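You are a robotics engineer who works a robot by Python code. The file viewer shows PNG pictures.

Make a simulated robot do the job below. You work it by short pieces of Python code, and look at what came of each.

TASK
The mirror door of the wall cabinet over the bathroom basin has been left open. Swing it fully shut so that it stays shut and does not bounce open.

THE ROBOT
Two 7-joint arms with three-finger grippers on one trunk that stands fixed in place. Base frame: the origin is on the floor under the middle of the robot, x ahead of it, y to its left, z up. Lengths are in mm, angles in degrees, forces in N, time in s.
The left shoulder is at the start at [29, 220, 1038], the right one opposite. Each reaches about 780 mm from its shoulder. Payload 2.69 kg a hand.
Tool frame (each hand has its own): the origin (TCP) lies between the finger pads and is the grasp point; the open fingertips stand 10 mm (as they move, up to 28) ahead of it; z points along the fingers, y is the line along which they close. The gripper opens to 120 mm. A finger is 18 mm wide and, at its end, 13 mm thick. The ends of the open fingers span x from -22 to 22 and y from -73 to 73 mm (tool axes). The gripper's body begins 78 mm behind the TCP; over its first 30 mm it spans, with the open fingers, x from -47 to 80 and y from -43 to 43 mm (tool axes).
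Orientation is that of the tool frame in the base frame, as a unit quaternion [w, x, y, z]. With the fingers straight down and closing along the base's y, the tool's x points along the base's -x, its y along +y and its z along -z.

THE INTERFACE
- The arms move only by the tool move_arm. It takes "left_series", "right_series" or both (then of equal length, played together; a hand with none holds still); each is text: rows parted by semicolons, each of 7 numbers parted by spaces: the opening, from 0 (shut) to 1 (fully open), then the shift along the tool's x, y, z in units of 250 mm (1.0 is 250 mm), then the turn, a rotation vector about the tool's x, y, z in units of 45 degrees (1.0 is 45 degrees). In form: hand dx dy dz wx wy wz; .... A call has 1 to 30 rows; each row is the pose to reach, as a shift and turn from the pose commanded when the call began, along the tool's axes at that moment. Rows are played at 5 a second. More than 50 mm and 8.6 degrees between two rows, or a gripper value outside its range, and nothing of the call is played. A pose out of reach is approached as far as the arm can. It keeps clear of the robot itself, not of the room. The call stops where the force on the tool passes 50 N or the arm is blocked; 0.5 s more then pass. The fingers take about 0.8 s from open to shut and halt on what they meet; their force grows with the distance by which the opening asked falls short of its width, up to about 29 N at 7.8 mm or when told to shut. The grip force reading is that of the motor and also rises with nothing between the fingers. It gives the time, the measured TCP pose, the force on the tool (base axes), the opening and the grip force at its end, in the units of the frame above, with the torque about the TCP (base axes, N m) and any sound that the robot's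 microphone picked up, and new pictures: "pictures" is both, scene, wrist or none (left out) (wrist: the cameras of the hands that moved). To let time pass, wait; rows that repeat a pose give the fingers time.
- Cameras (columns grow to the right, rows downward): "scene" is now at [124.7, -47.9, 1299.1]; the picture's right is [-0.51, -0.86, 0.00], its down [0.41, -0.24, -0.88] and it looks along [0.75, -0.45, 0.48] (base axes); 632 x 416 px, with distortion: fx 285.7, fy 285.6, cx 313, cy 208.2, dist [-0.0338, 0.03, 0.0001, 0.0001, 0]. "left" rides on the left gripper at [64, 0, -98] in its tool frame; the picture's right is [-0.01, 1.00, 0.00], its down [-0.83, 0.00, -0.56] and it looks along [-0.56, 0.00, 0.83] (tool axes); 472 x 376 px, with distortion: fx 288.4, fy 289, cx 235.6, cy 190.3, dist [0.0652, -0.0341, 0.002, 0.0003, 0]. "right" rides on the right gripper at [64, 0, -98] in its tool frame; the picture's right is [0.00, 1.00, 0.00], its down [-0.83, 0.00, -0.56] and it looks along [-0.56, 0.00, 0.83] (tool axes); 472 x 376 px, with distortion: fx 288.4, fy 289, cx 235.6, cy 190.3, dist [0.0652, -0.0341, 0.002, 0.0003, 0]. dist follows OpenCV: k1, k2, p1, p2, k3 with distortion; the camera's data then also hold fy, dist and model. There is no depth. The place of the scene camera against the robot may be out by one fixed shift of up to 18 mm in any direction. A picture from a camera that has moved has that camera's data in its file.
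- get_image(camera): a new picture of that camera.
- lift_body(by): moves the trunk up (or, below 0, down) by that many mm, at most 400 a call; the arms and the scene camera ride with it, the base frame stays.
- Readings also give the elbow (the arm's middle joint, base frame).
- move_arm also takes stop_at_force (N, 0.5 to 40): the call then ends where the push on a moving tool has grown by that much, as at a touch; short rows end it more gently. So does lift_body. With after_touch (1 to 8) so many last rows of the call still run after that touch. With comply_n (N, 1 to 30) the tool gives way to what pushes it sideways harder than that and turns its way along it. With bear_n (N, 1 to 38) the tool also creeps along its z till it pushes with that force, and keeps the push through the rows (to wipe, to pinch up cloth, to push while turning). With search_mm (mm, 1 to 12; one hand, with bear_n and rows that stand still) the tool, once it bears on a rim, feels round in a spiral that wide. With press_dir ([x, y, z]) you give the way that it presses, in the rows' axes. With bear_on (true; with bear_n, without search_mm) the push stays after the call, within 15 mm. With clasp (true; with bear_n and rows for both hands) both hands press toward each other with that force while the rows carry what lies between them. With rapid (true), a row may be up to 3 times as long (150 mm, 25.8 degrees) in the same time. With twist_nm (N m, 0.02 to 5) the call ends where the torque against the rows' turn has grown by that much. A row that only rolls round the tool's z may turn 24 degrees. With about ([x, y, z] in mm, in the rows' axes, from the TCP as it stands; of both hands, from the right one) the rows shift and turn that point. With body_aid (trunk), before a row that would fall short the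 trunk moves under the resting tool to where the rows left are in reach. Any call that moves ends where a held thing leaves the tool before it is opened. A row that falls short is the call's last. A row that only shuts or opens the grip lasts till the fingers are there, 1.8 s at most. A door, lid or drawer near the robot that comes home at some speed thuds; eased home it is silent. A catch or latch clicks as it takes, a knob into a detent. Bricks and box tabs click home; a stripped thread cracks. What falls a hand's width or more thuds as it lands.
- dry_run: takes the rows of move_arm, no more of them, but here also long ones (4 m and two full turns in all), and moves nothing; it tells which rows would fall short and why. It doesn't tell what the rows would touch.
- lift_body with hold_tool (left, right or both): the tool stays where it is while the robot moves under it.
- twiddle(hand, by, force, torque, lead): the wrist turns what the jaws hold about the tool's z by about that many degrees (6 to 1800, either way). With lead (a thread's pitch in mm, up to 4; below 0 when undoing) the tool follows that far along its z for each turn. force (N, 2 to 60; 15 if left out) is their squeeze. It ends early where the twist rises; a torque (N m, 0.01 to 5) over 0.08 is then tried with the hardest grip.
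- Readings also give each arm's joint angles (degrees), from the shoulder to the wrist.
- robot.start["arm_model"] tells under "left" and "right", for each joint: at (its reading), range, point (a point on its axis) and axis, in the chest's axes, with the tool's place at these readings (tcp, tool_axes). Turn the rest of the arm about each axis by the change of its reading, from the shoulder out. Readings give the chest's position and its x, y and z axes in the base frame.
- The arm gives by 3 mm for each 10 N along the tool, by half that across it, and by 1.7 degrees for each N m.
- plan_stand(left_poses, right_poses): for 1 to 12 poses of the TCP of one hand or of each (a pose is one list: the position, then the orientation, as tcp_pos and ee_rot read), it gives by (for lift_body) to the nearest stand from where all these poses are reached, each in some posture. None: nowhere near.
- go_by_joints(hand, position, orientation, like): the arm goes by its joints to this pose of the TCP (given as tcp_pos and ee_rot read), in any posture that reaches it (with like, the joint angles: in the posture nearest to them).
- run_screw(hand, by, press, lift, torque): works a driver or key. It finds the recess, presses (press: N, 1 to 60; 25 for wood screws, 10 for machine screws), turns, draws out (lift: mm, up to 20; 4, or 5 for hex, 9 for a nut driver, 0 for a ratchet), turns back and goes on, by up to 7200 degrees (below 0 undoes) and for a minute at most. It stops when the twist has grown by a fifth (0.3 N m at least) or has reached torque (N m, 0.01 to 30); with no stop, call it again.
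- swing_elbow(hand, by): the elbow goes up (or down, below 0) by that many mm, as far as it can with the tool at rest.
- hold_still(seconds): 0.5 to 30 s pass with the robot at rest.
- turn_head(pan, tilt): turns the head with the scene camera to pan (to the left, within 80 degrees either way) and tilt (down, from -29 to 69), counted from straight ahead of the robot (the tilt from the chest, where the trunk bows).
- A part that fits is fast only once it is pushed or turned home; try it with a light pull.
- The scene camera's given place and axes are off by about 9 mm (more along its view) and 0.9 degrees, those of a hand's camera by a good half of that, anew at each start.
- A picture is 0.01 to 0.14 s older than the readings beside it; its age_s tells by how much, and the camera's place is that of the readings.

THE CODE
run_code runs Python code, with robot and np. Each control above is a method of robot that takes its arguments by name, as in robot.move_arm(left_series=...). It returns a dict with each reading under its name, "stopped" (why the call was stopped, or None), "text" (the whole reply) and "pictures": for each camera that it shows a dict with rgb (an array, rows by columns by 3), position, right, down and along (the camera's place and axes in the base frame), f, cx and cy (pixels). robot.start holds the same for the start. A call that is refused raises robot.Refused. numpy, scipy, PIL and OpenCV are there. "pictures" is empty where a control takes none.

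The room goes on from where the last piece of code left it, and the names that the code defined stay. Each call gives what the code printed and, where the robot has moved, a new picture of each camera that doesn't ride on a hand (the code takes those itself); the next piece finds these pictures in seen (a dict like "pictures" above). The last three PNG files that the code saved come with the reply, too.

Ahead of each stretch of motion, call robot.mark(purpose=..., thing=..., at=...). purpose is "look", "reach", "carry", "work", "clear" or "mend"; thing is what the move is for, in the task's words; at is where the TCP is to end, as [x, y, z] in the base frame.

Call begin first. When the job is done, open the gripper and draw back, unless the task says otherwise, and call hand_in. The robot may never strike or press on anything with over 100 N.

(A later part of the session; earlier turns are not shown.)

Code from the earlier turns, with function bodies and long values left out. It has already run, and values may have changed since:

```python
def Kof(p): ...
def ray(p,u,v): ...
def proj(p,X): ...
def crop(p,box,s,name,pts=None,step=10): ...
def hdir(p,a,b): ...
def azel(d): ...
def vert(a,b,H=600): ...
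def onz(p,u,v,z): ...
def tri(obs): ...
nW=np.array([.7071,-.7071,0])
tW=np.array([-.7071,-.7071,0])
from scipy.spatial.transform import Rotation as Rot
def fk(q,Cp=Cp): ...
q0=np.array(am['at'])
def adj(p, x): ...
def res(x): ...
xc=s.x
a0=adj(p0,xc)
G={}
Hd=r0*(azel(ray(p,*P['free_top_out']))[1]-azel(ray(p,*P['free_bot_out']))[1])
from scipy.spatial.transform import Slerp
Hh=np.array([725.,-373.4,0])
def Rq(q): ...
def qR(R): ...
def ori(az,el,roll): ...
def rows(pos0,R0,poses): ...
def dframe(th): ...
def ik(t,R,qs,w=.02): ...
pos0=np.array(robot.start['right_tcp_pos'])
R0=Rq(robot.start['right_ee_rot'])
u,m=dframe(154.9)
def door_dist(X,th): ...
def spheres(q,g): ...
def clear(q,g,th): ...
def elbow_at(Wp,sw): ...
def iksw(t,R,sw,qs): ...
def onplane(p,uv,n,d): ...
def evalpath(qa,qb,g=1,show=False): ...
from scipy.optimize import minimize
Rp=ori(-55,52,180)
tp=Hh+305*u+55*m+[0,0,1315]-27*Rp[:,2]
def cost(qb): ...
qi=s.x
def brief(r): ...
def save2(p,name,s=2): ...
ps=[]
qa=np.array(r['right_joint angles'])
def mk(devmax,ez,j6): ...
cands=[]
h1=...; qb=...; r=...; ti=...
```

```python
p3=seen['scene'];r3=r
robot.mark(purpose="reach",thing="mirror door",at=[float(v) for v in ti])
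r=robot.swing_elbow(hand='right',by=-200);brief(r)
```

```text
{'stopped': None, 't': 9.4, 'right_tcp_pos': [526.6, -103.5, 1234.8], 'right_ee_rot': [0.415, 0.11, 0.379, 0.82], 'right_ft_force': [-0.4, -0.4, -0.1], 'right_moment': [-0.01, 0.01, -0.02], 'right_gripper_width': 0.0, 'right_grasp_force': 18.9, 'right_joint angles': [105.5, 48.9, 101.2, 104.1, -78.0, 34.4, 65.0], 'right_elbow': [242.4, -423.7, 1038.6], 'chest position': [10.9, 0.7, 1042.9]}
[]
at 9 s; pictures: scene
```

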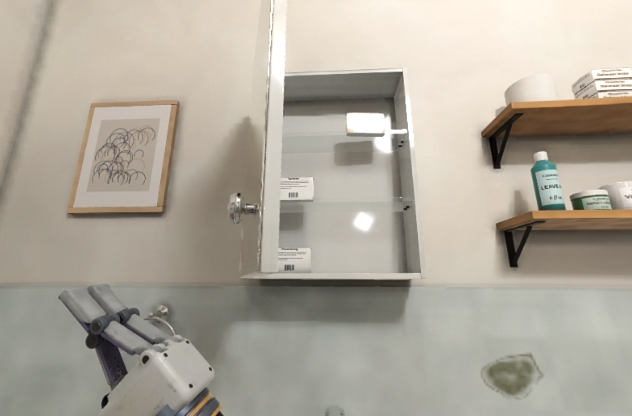

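```python
p4=seen['scene'];r4=r
def pose(r): return np.array(r['right_tcp_pos']),Rq(r['right_ee_rot'])
tc,Rc=pose(r)
def tips(t,R): return [t+R@np.array(v) for v in [(22,0,27),(22,13,27),(4,13,27),(-4,13,27),(-22,13,27)]]
crop(p4,(45,270,145,370),8,'a.png',pts=proj(adj(p4,xc),tips(tc,Rc)))
sl=Slerp([0,1],Rot.from_matrix([Rc,Rp]));q=np.array(r['right_joint angles']);ps=[]
N=12
for i in range(1,N+1):
    x=i/N;s=.5*x+.5*(3*x*x-2*x**3)
    ps.append((0,tc+s*(tp-tc),sl(s).as_matrix()));q,e=ik(ps[-1][1],ps[-1][2],q);c=clear(q,0,154.9);assert min(c)>30
txt=robot.dry_run(right_series=rows(tc,Rc,ps))['text'];print(txt)
if txt.startswith('every'):
    robot.mark(purpose="reach",thing="mirror door",at=[float(v) for v in tp])
    r=robot.move_arm(right_series=rows(tc,Rc,ps),pictures='wrist');brief(r)
    h2=r['pictures']['right'];save2(h2,'h1.png')
```

```text
every row is in reach
{'stopped': None, 't': 12.2, 'right_tcp_pos': [460.7, -181.1, 1292.7], 'right_ee_rot': [0.438, 0.29, -0.151, 0.837], 'right_ft_force': [0.7, 0.0, 0.2], 'right_moment': [0.01, 0.01, 0.0], 'right_gripper_width': 0.0, 'right_grasp_force': 19.2, 'right_joint angles': [96.2, 20.7, 119.8, 103.5, -68.1, 91.1, 39.7], 'right_elbow': [306.9, -298.7, 998.5], "right joints allow a turn about the tool's z of": [130.0, -220.0], 'chest position': [10.9, 0.5, 1043.6]}
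[]
at 12 s; pictures: scene, a.png, h1.png
```

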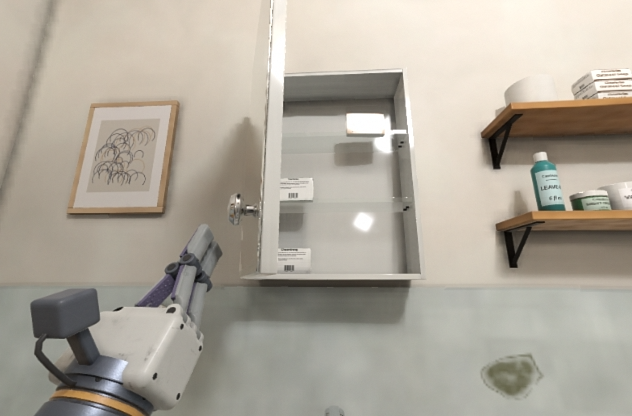

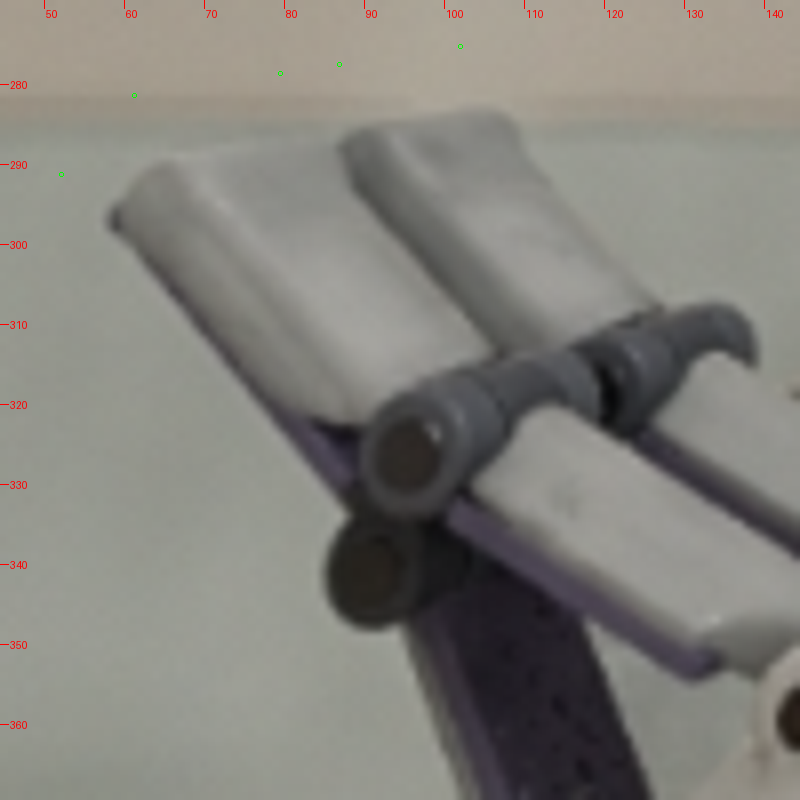

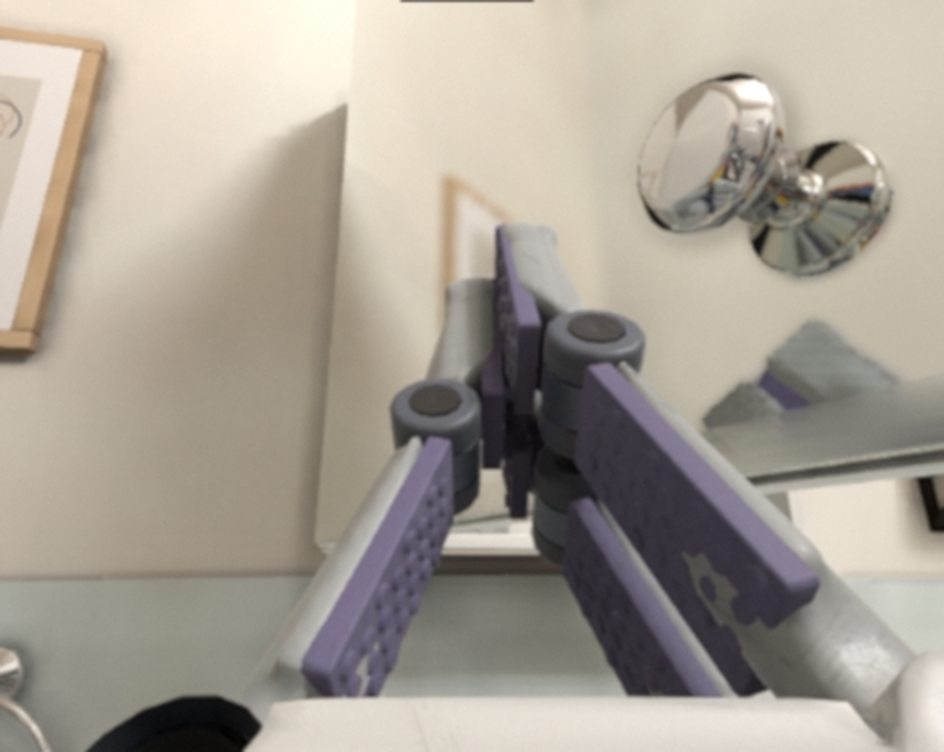

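```python
p5=seen['scene'];r5=r
a5=adj(p5,xc)
print(h2['position'])
print('hinge',proj(h2,G['hinge']),'seen',(157.3,271))
print('pic',proj(h2,G['pic']),'seen',(17,175))
K,e=tri([(a0,(305,317)),(a5,(227,209.5)),(h2,(342,77))]);print('knob top',K,e,(K-Hh)@u,(K-Hh)@m)
K,e=tri([(a0,(314.5,317)),(a5,(237,209.3)),(h2,(360,76))]);print('knob ctr',K,e,(K-Hh)@u,(K-Hh)@m)
for rr in [250,300,330,350]: print(rr,proj(h2,Hh+rr*u+[0,0,1267]))
for uv in [(375,241),(471,227)]:
    X=onplane(h2,uv,m,Hh@m);print(X,(X-Hh)@u)
tc,Rc=pose(r)
X=onplane(h2,(250,113),Rc[:,0],tc@Rc[:,0]+22);print('tip tool',Rc.T@(X-tc))
crop(p5,(170,180,430,300),5,'a.png',pts=proj(a5,[tc+Rc@np.array(v) for v in [(22,0,20),(22,13,20),(-22,13,20)]]))
# cabinet front by same height
for nm,uv in [('br',(424.5,279)),('tr',(405,68.5))]: print(nm,azel(ray(a5,*uv)))
t1=azel(ray(a5,405,68.5));t2=azel(ray(a5,424.5,279));rr=Hd/(t1[1]-t2[1]);az=np.radians((t1[0]+t2[0])/2);X=a5['position']+rr*np.array([np.cos(az),np.sin(az),t2[1]]);print(X,X@nW,X@tW)
```

```text
[ 398.2  -91.  1255.1]
hinge [[158.169 277.682]] seen (157.3, 271)
pic [[ 16.331 177.162]] seen (17, 175)
knob top [ 419.161 -195.355 1333.853] [array([-0.5, -0.2]), array([-0. , -0.5]), array([0.9, 2.1])] 352.48456645904395 31.495003746938153
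knob ctr [ 413.343 -202.986 1334.739] [array([-0.9, -1.2]), array([-0.6, -0.9]), array([2.8, 6. ])] 354.51604026859553 22.117312859987024
250 [[263.09  266.452]]
300 [[317.659 262.141]]
330 [[367.734 258.433]]
350 [[413.968 255.119]]
[ 421.856 -231.397 1274.084] 334.75525083987907
[ 389.838 -216.399 1274.708] 370.11247758771566
tip tool [22.     5.459 22.457]
br (np.float64(-62.522725175816895), np.float64(-0.0022312138067703932))
tr (np.float64(-62.38537240546049), np.float64(0.7873739132140993))
[ 449.892 -656.776 1262.686] 782.5250195887652 146.28783871755536
at 12 s; pictures: a.png
```

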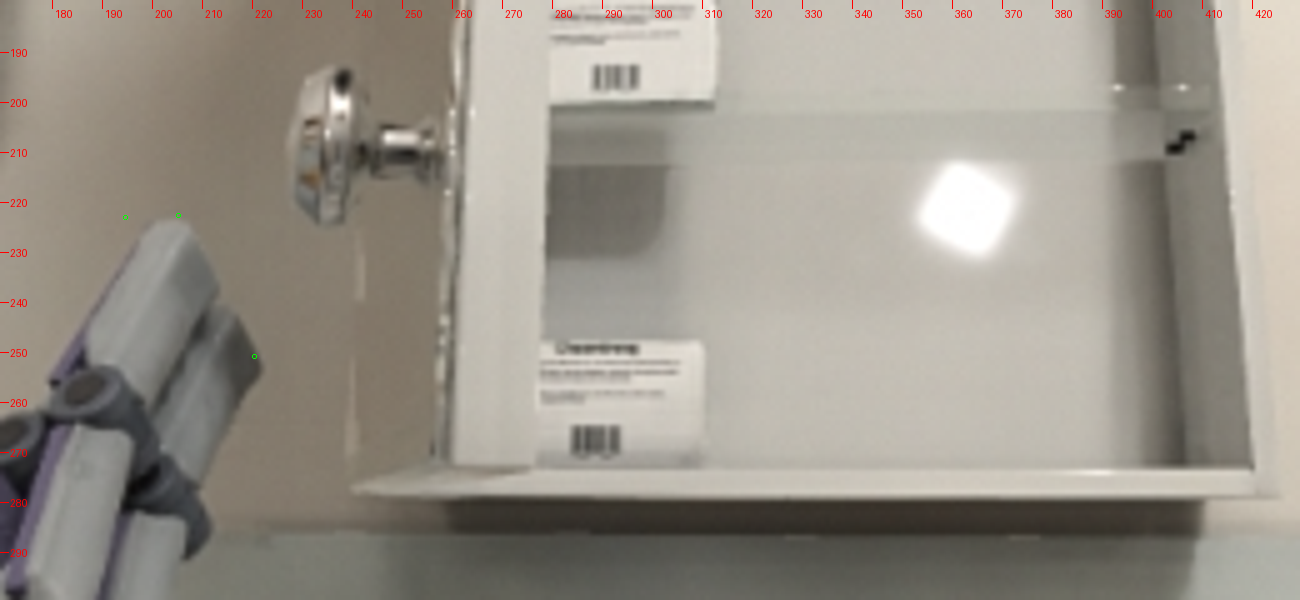

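```python
ctool=np.array([-21,11,20.])
tc,Rc=tp,Rp
c0=tc+Rc@ctool;d=c0-Hh;r_0=np.hypot(d[0],d[1]);th0=np.degrees(np.arctan2(d[1],d[0]));print(c0,r_0,th0)
RC=274;ZC=1304
def sm(x): x=np.clip(x,0,1);return 3*x*x-2*x**3
def arcpose(th):
    a=np.clip((th-th0)/(154-th0),0,1);a=1-(1-a)**2;b=np.clip((th-155)/70,0,1)
    uu,mm=dframe(th);R=ori(-55+10*b,52-7*b,180)
    c=Hh+(r_0+a*(RC-r_0))*uu+[0,0,c0[2]+a*(ZC-c0[2])]
    return c-R@ctool,R
w=np.interp(np.arange(30),[0,1,5,11,21,29],[1.2,1.7,1.5,3.,3.,.8])
ths=th0+np.cumsum(w)/w.sum()*(215-th0)
ps=[(0,*arcpose(th)) for th in ths];print(ths)
txt=robot.dry_run(right_series=rows(tc,Rc,ps))['text'];print(txt)
if txt.startswith('every'):
    robot.mark(purpose="work",thing="mirror door",at=[float(v) for v in ps[-1][1]])
    r=robot.move_arm(right_series=rows(tc,Rc,ps),pictures='wrist');brief(r);print(ps[-1][1])
    h3=r['pictures']['right'];save2(h3,'h1.png')
```

```text
[ 470.142 -210.548 1296.555] 302.4462742909394 147.42174667624323
[148.622 150.323 151.974 153.574 155.125 156.626 158.376 160.377 162.628
 165.129 167.88  170.882 173.883 176.884 179.885 182.887 185.888 188.889
 191.89  194.892 197.893 200.894 203.62  206.071 208.247 210.148 211.774
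 213.124 214.2   215.   ]
every row is in reach
{'stopped': None, 't': 18.6, 'right_tcp_pos': [488.0, -503.2, 1302.5], 'right_ee_rot': [0.366, 0.344, -0.149, 0.851], 'right_ft_force': [-0.5, 0.2, -0.2], 'right_moment': [0.03, 0.0, 0.0], 'right_gripper_width': 0.0, 'right_grasp_force': 19.1, 'right_joint angles': [99.6, 70.0, 120.7, 99.3, -39.8, 63.3, 82.7], 'right_elbow': [150.2, -486.3, 1038.1], "right joints allow a turn about the tool's z of": [100.0, -260.0], 'chest position': [11.0, 0.5, 1043.4]}
[]
[ 488.534 -501.968 1304.201]
at 19 s; pictures: scene, h1.png
```

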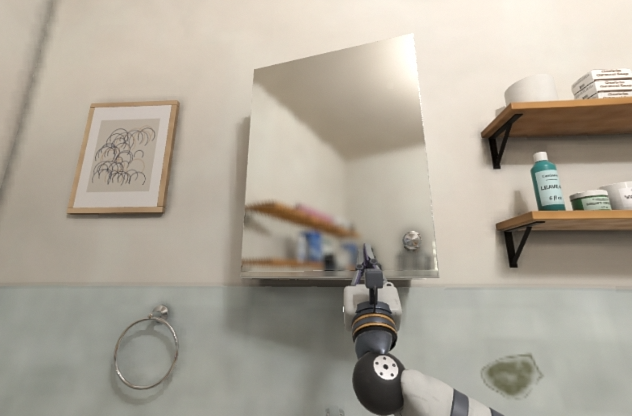

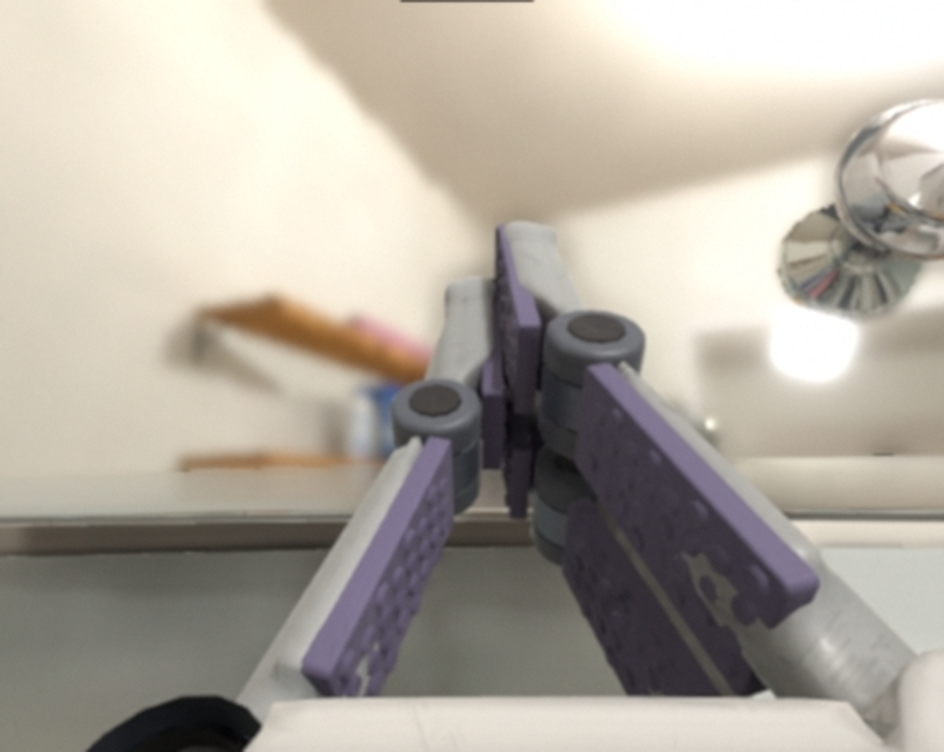

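```python
p6=seen['scene'];a6=adj(p6,xc);cmd=(ps[-1][1],ps[-1][2])
crop(p6,(235,20,435,100),6,'a.png')
print(hdir(a6,(254.3,69.3),(414,33)))
def vert2(p,a,b,H):
    t1=azel(ray(p,*a));t2=azel(ray(p,*b));rr=H/(t1[1]-t2[1]);az=np.radians((t1[0]+t2[0])/2);X=p['position']+rr*np.array([np.cos(az),np.sin(az),t2[1]]);return X,round(X@nW,1),round(X@tW,1)
print(vert2(a6,(254.3,69.3),(240,277.7),Hd),vert2(a6,(414,33),(439.5,277),Hd))
t,R=pose(r);c=t+R@ctool;print(c,c@nW,c@tW)
```

```text
(array([-0.854, -0.521,  0.   ]), np.float64(-148.63216262940588))
(array([ 713.527, -370.865, 1264.39 ]), np.float64(766.8), np.float64(-242.3)) (array([ 380.145, -577.043, 1266.142]), np.float64(676.8), np.float64(139.2))
[ 499.94  -531.825 1302.247] 729.5609776122416 22.545235381287917
at 19 s; pictures: a.png
```

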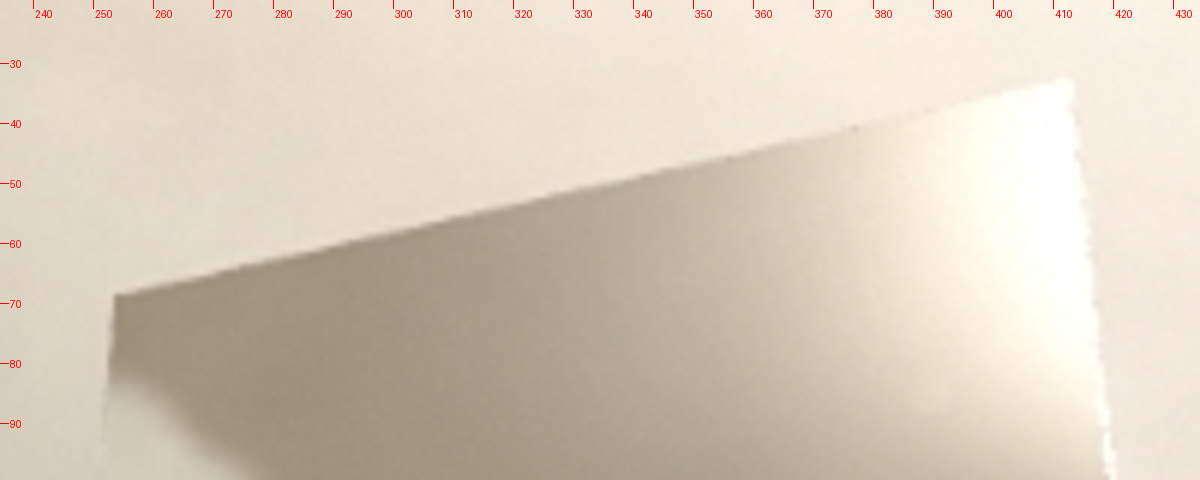

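```python
tc,Rc=cmd
dn=np.cumsum([4]+[5]*8+[4,3,3]+[2]*14)
ps=[]
for x in dn:
    dt=np.sqrt(280**2-max(0,65-x)**2)-np.sqrt(280**2-65**2)
    ps.append((0,tc+x*nW+dt*tW,Rc))
txt=robot.dry_run(right_series=rows(tc,Rc,ps))['text'];print(txt)
if txt.startswith('every'):
    robot.mark(purpose="work",thing="mirror door",at=[float(v) for v in tc+66*nW+7.6*tW])
    r=robot.move_arm(right_series=rows(tc,Rc,ps),stop_at_force=4,pictures='wrist');brief(r)
    t,R=pose(r);c=t+R@ctool;print(c,c@nW,c@tW)
    h4=r['pictures']['right'];save2(h4,'h1.png')
```

```text
every row is in reach
{'stopped': "stopped in row 19 (right hand): the force on the tool changed by as much as was asked; the commanded pose now lies on the row's line, as far along as the tool got", 't': 23.0, 'right_tcp_pos': [528.2, -554.7, 1302.9], 'right_ee_rot': [0.366, 0.346, -0.149, 0.851], 'right_ft_force': [-1.9, 1.1, 0.1], 'right_moment': [0.06, 0.02, -0.02], 'right_gripper_width': 0.0, 'right_grasp_force': 19.6, 'right_joint angles': [101.9, 64.9, 119.4, 80.6, -47.1, 52.6, 93.1], 'right_elbow': [175.9, -473.9, 1035.6], "right joints allow a turn about the tool's z of": [90.0, -280.0], 'chest position': [10.9, 0.6, 1043.4]}
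['heard: click', "stopped in row 19 (right hand): the force on the tool changed by as much as was asked; the commanded pose now lies on the row's line, as far along as the tool got"]
[ 540.156 -583.317 1302.564] 794.4080634603639 30.518762062107417
at 23 s; pictures: scene, h1.png
```

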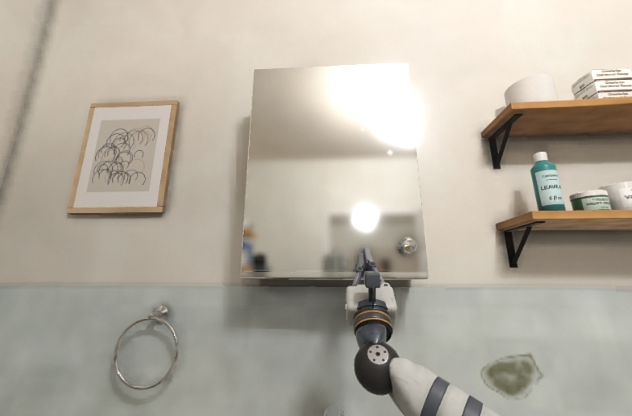

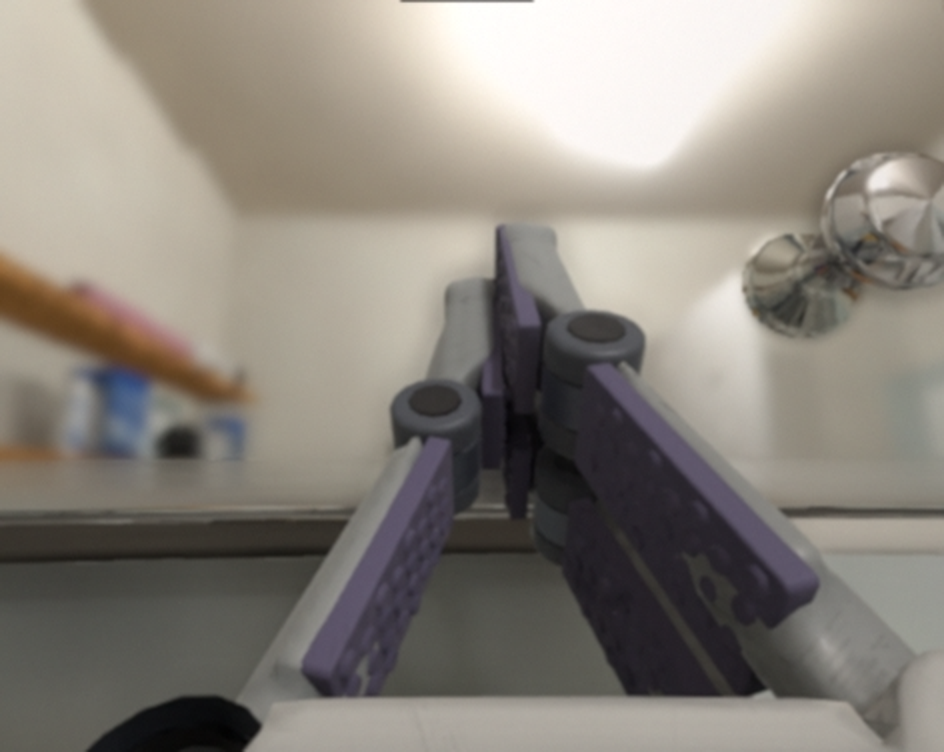

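```python
p7=seen['scene']
def edge(p,x0,x1,y0,y1,hw=3):
    g=p['rgb'].astype(float).mean(2);xs=np.arange(x0,x1);ys=[]
    for x in xs:
        y=int(round(y0+(y1-y0)*(x-x0)/(x1-x0)));d=np.maximum(-np.diff(g[y-hw:y+hw+1,x]),0)**2
        ys.append(y-hw+.5+(d*np.arange(len(d))).sum()/max(d.sum(),1e-6))
    k=np.polyfit(xs,ys,1);return (x0,np.polyval(k,x0)),(x1,np.polyval(k,x1)),np.std(ys-np.polyval(k,xs))
e=edge(p7,257,325,69.2,66.3);print('door',e,hdir(adj(p7,xc),e[0],e[1]))
e=edge(p5,288,400,75.5,70.5);print('cabinet',e,hdir(adj(p5,xc),e[0],e[1]))
crop(p7,(235,45,435,100),6,'a.png');crop(p5,(235,45,435,100),6,'b.png');crop(p7,(380,230,445,295),10,'c.png')
```

```text
door ((257, np.float64(68.9392982342919)), (325, np.float64(64.95827955641094)), np.float64(0.776871429236024)) (array([-0.724, -0.69 ,  0.   ]), np.float64(-136.39284725055194))
cabinet ((288, np.float64(75.82215701855749)), (400, np.float64(71.37072601685225)), np.float64(0.2501326603764478)) (array([-0.711, -0.703,  0.   ]), np.float64(-135.30354417567364))
at 23 s; pictures: a.png, b.png, c.png
```

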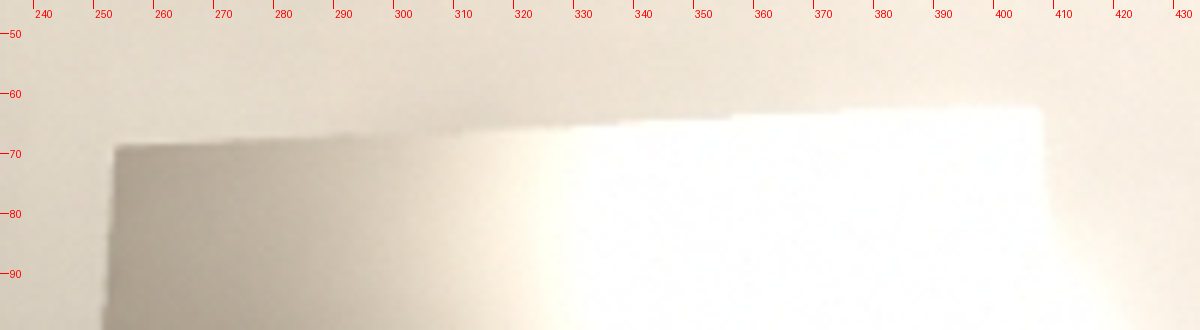

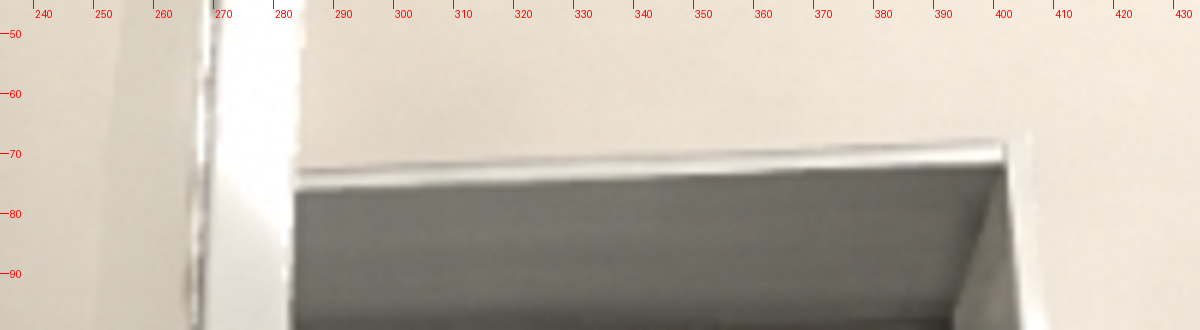

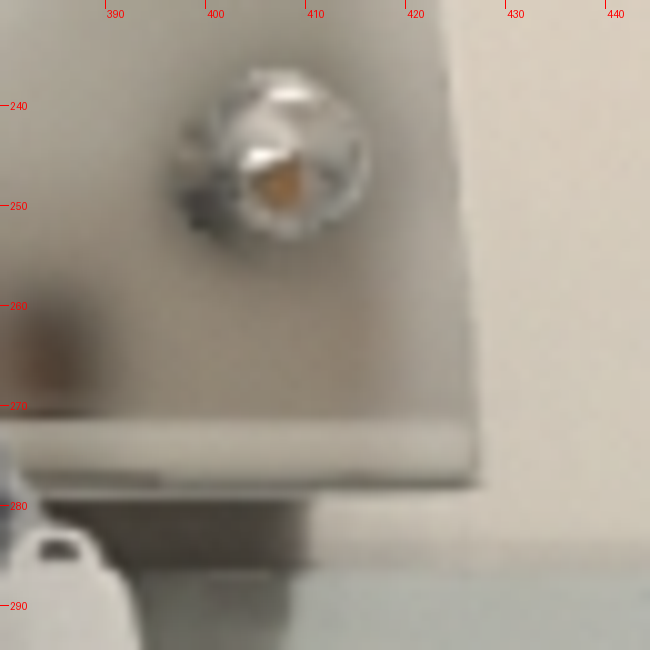

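```python
tc,Rc=pose(r);N=10;ps=[]
for i in range(1,N+1):
    s=sm(i/N);ps.append((float(np.clip((i-3)/5,0,1)),tc-145*s*nW+np.array([0,0,-80*s**1.5]),Rc))
txt=robot.dry_run(right_series=rows(tc,Rc,ps))['text'];print(txt)
if txt.startswith('every'):
    robot.mark(purpose="clear",thing="mirror door",at=[float(v) for v in ps[-1][1]])
    r=robot.move_arm(right_series=rows(tc,Rc,ps),pictures='both');brief(r)
    save2(r['pictures']['right'],'h1.png');p8=r['pictures']['scene'];crop(p8,(235,45,435,100),6,'a.png')
```

```text
every row is in reach
{'stopped': None, 't': 25.3, 'right_tcp_pos': [425.6, -452.4, 1222.2], 'right_ee_rot': [0.365, 0.349, -0.146, 0.851], 'right_ft_force': [0.0, 0.2, 0.1], 'right_moment': [-0.01, -0.02, 0.03], 'right_gripper_width': 120.1, 'right_grasp_force': 0.0, 'right_joint angles': [90.9, 80.3, 113.6, 123.9, -43.3, 83.9, 84.6], 'right_elbow': [105.7, -502.8, 1028.4], "right joints allow a turn about the tool's z of": [90.0, -260.0], 'chest position': [11.0, 0.6, 1043.4]}
[]
at 25 s; pictures: scene, h1.png, a.png
```

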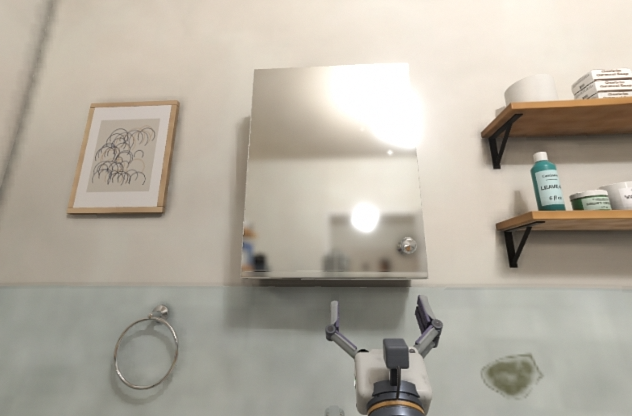

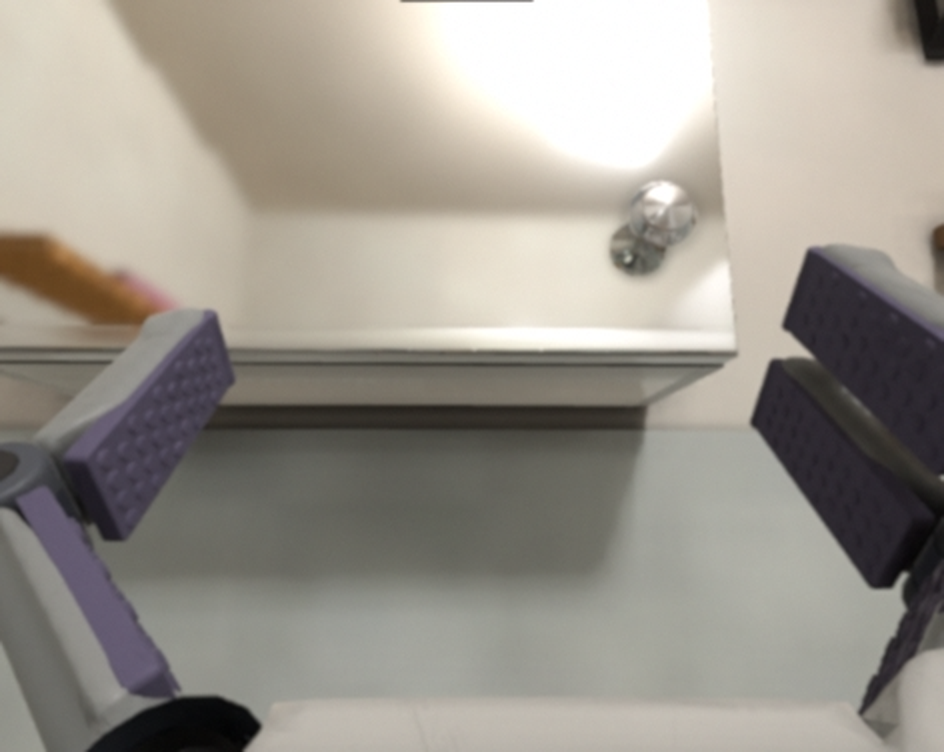

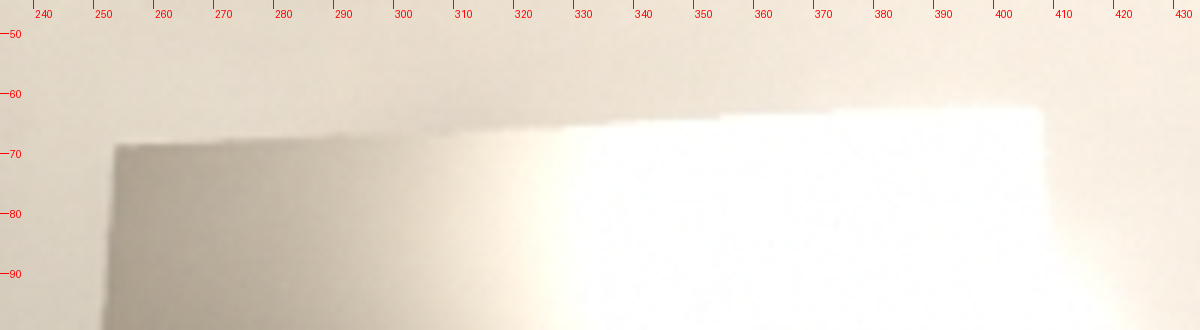

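Request:
hand_in()

```text
Handed in.
```

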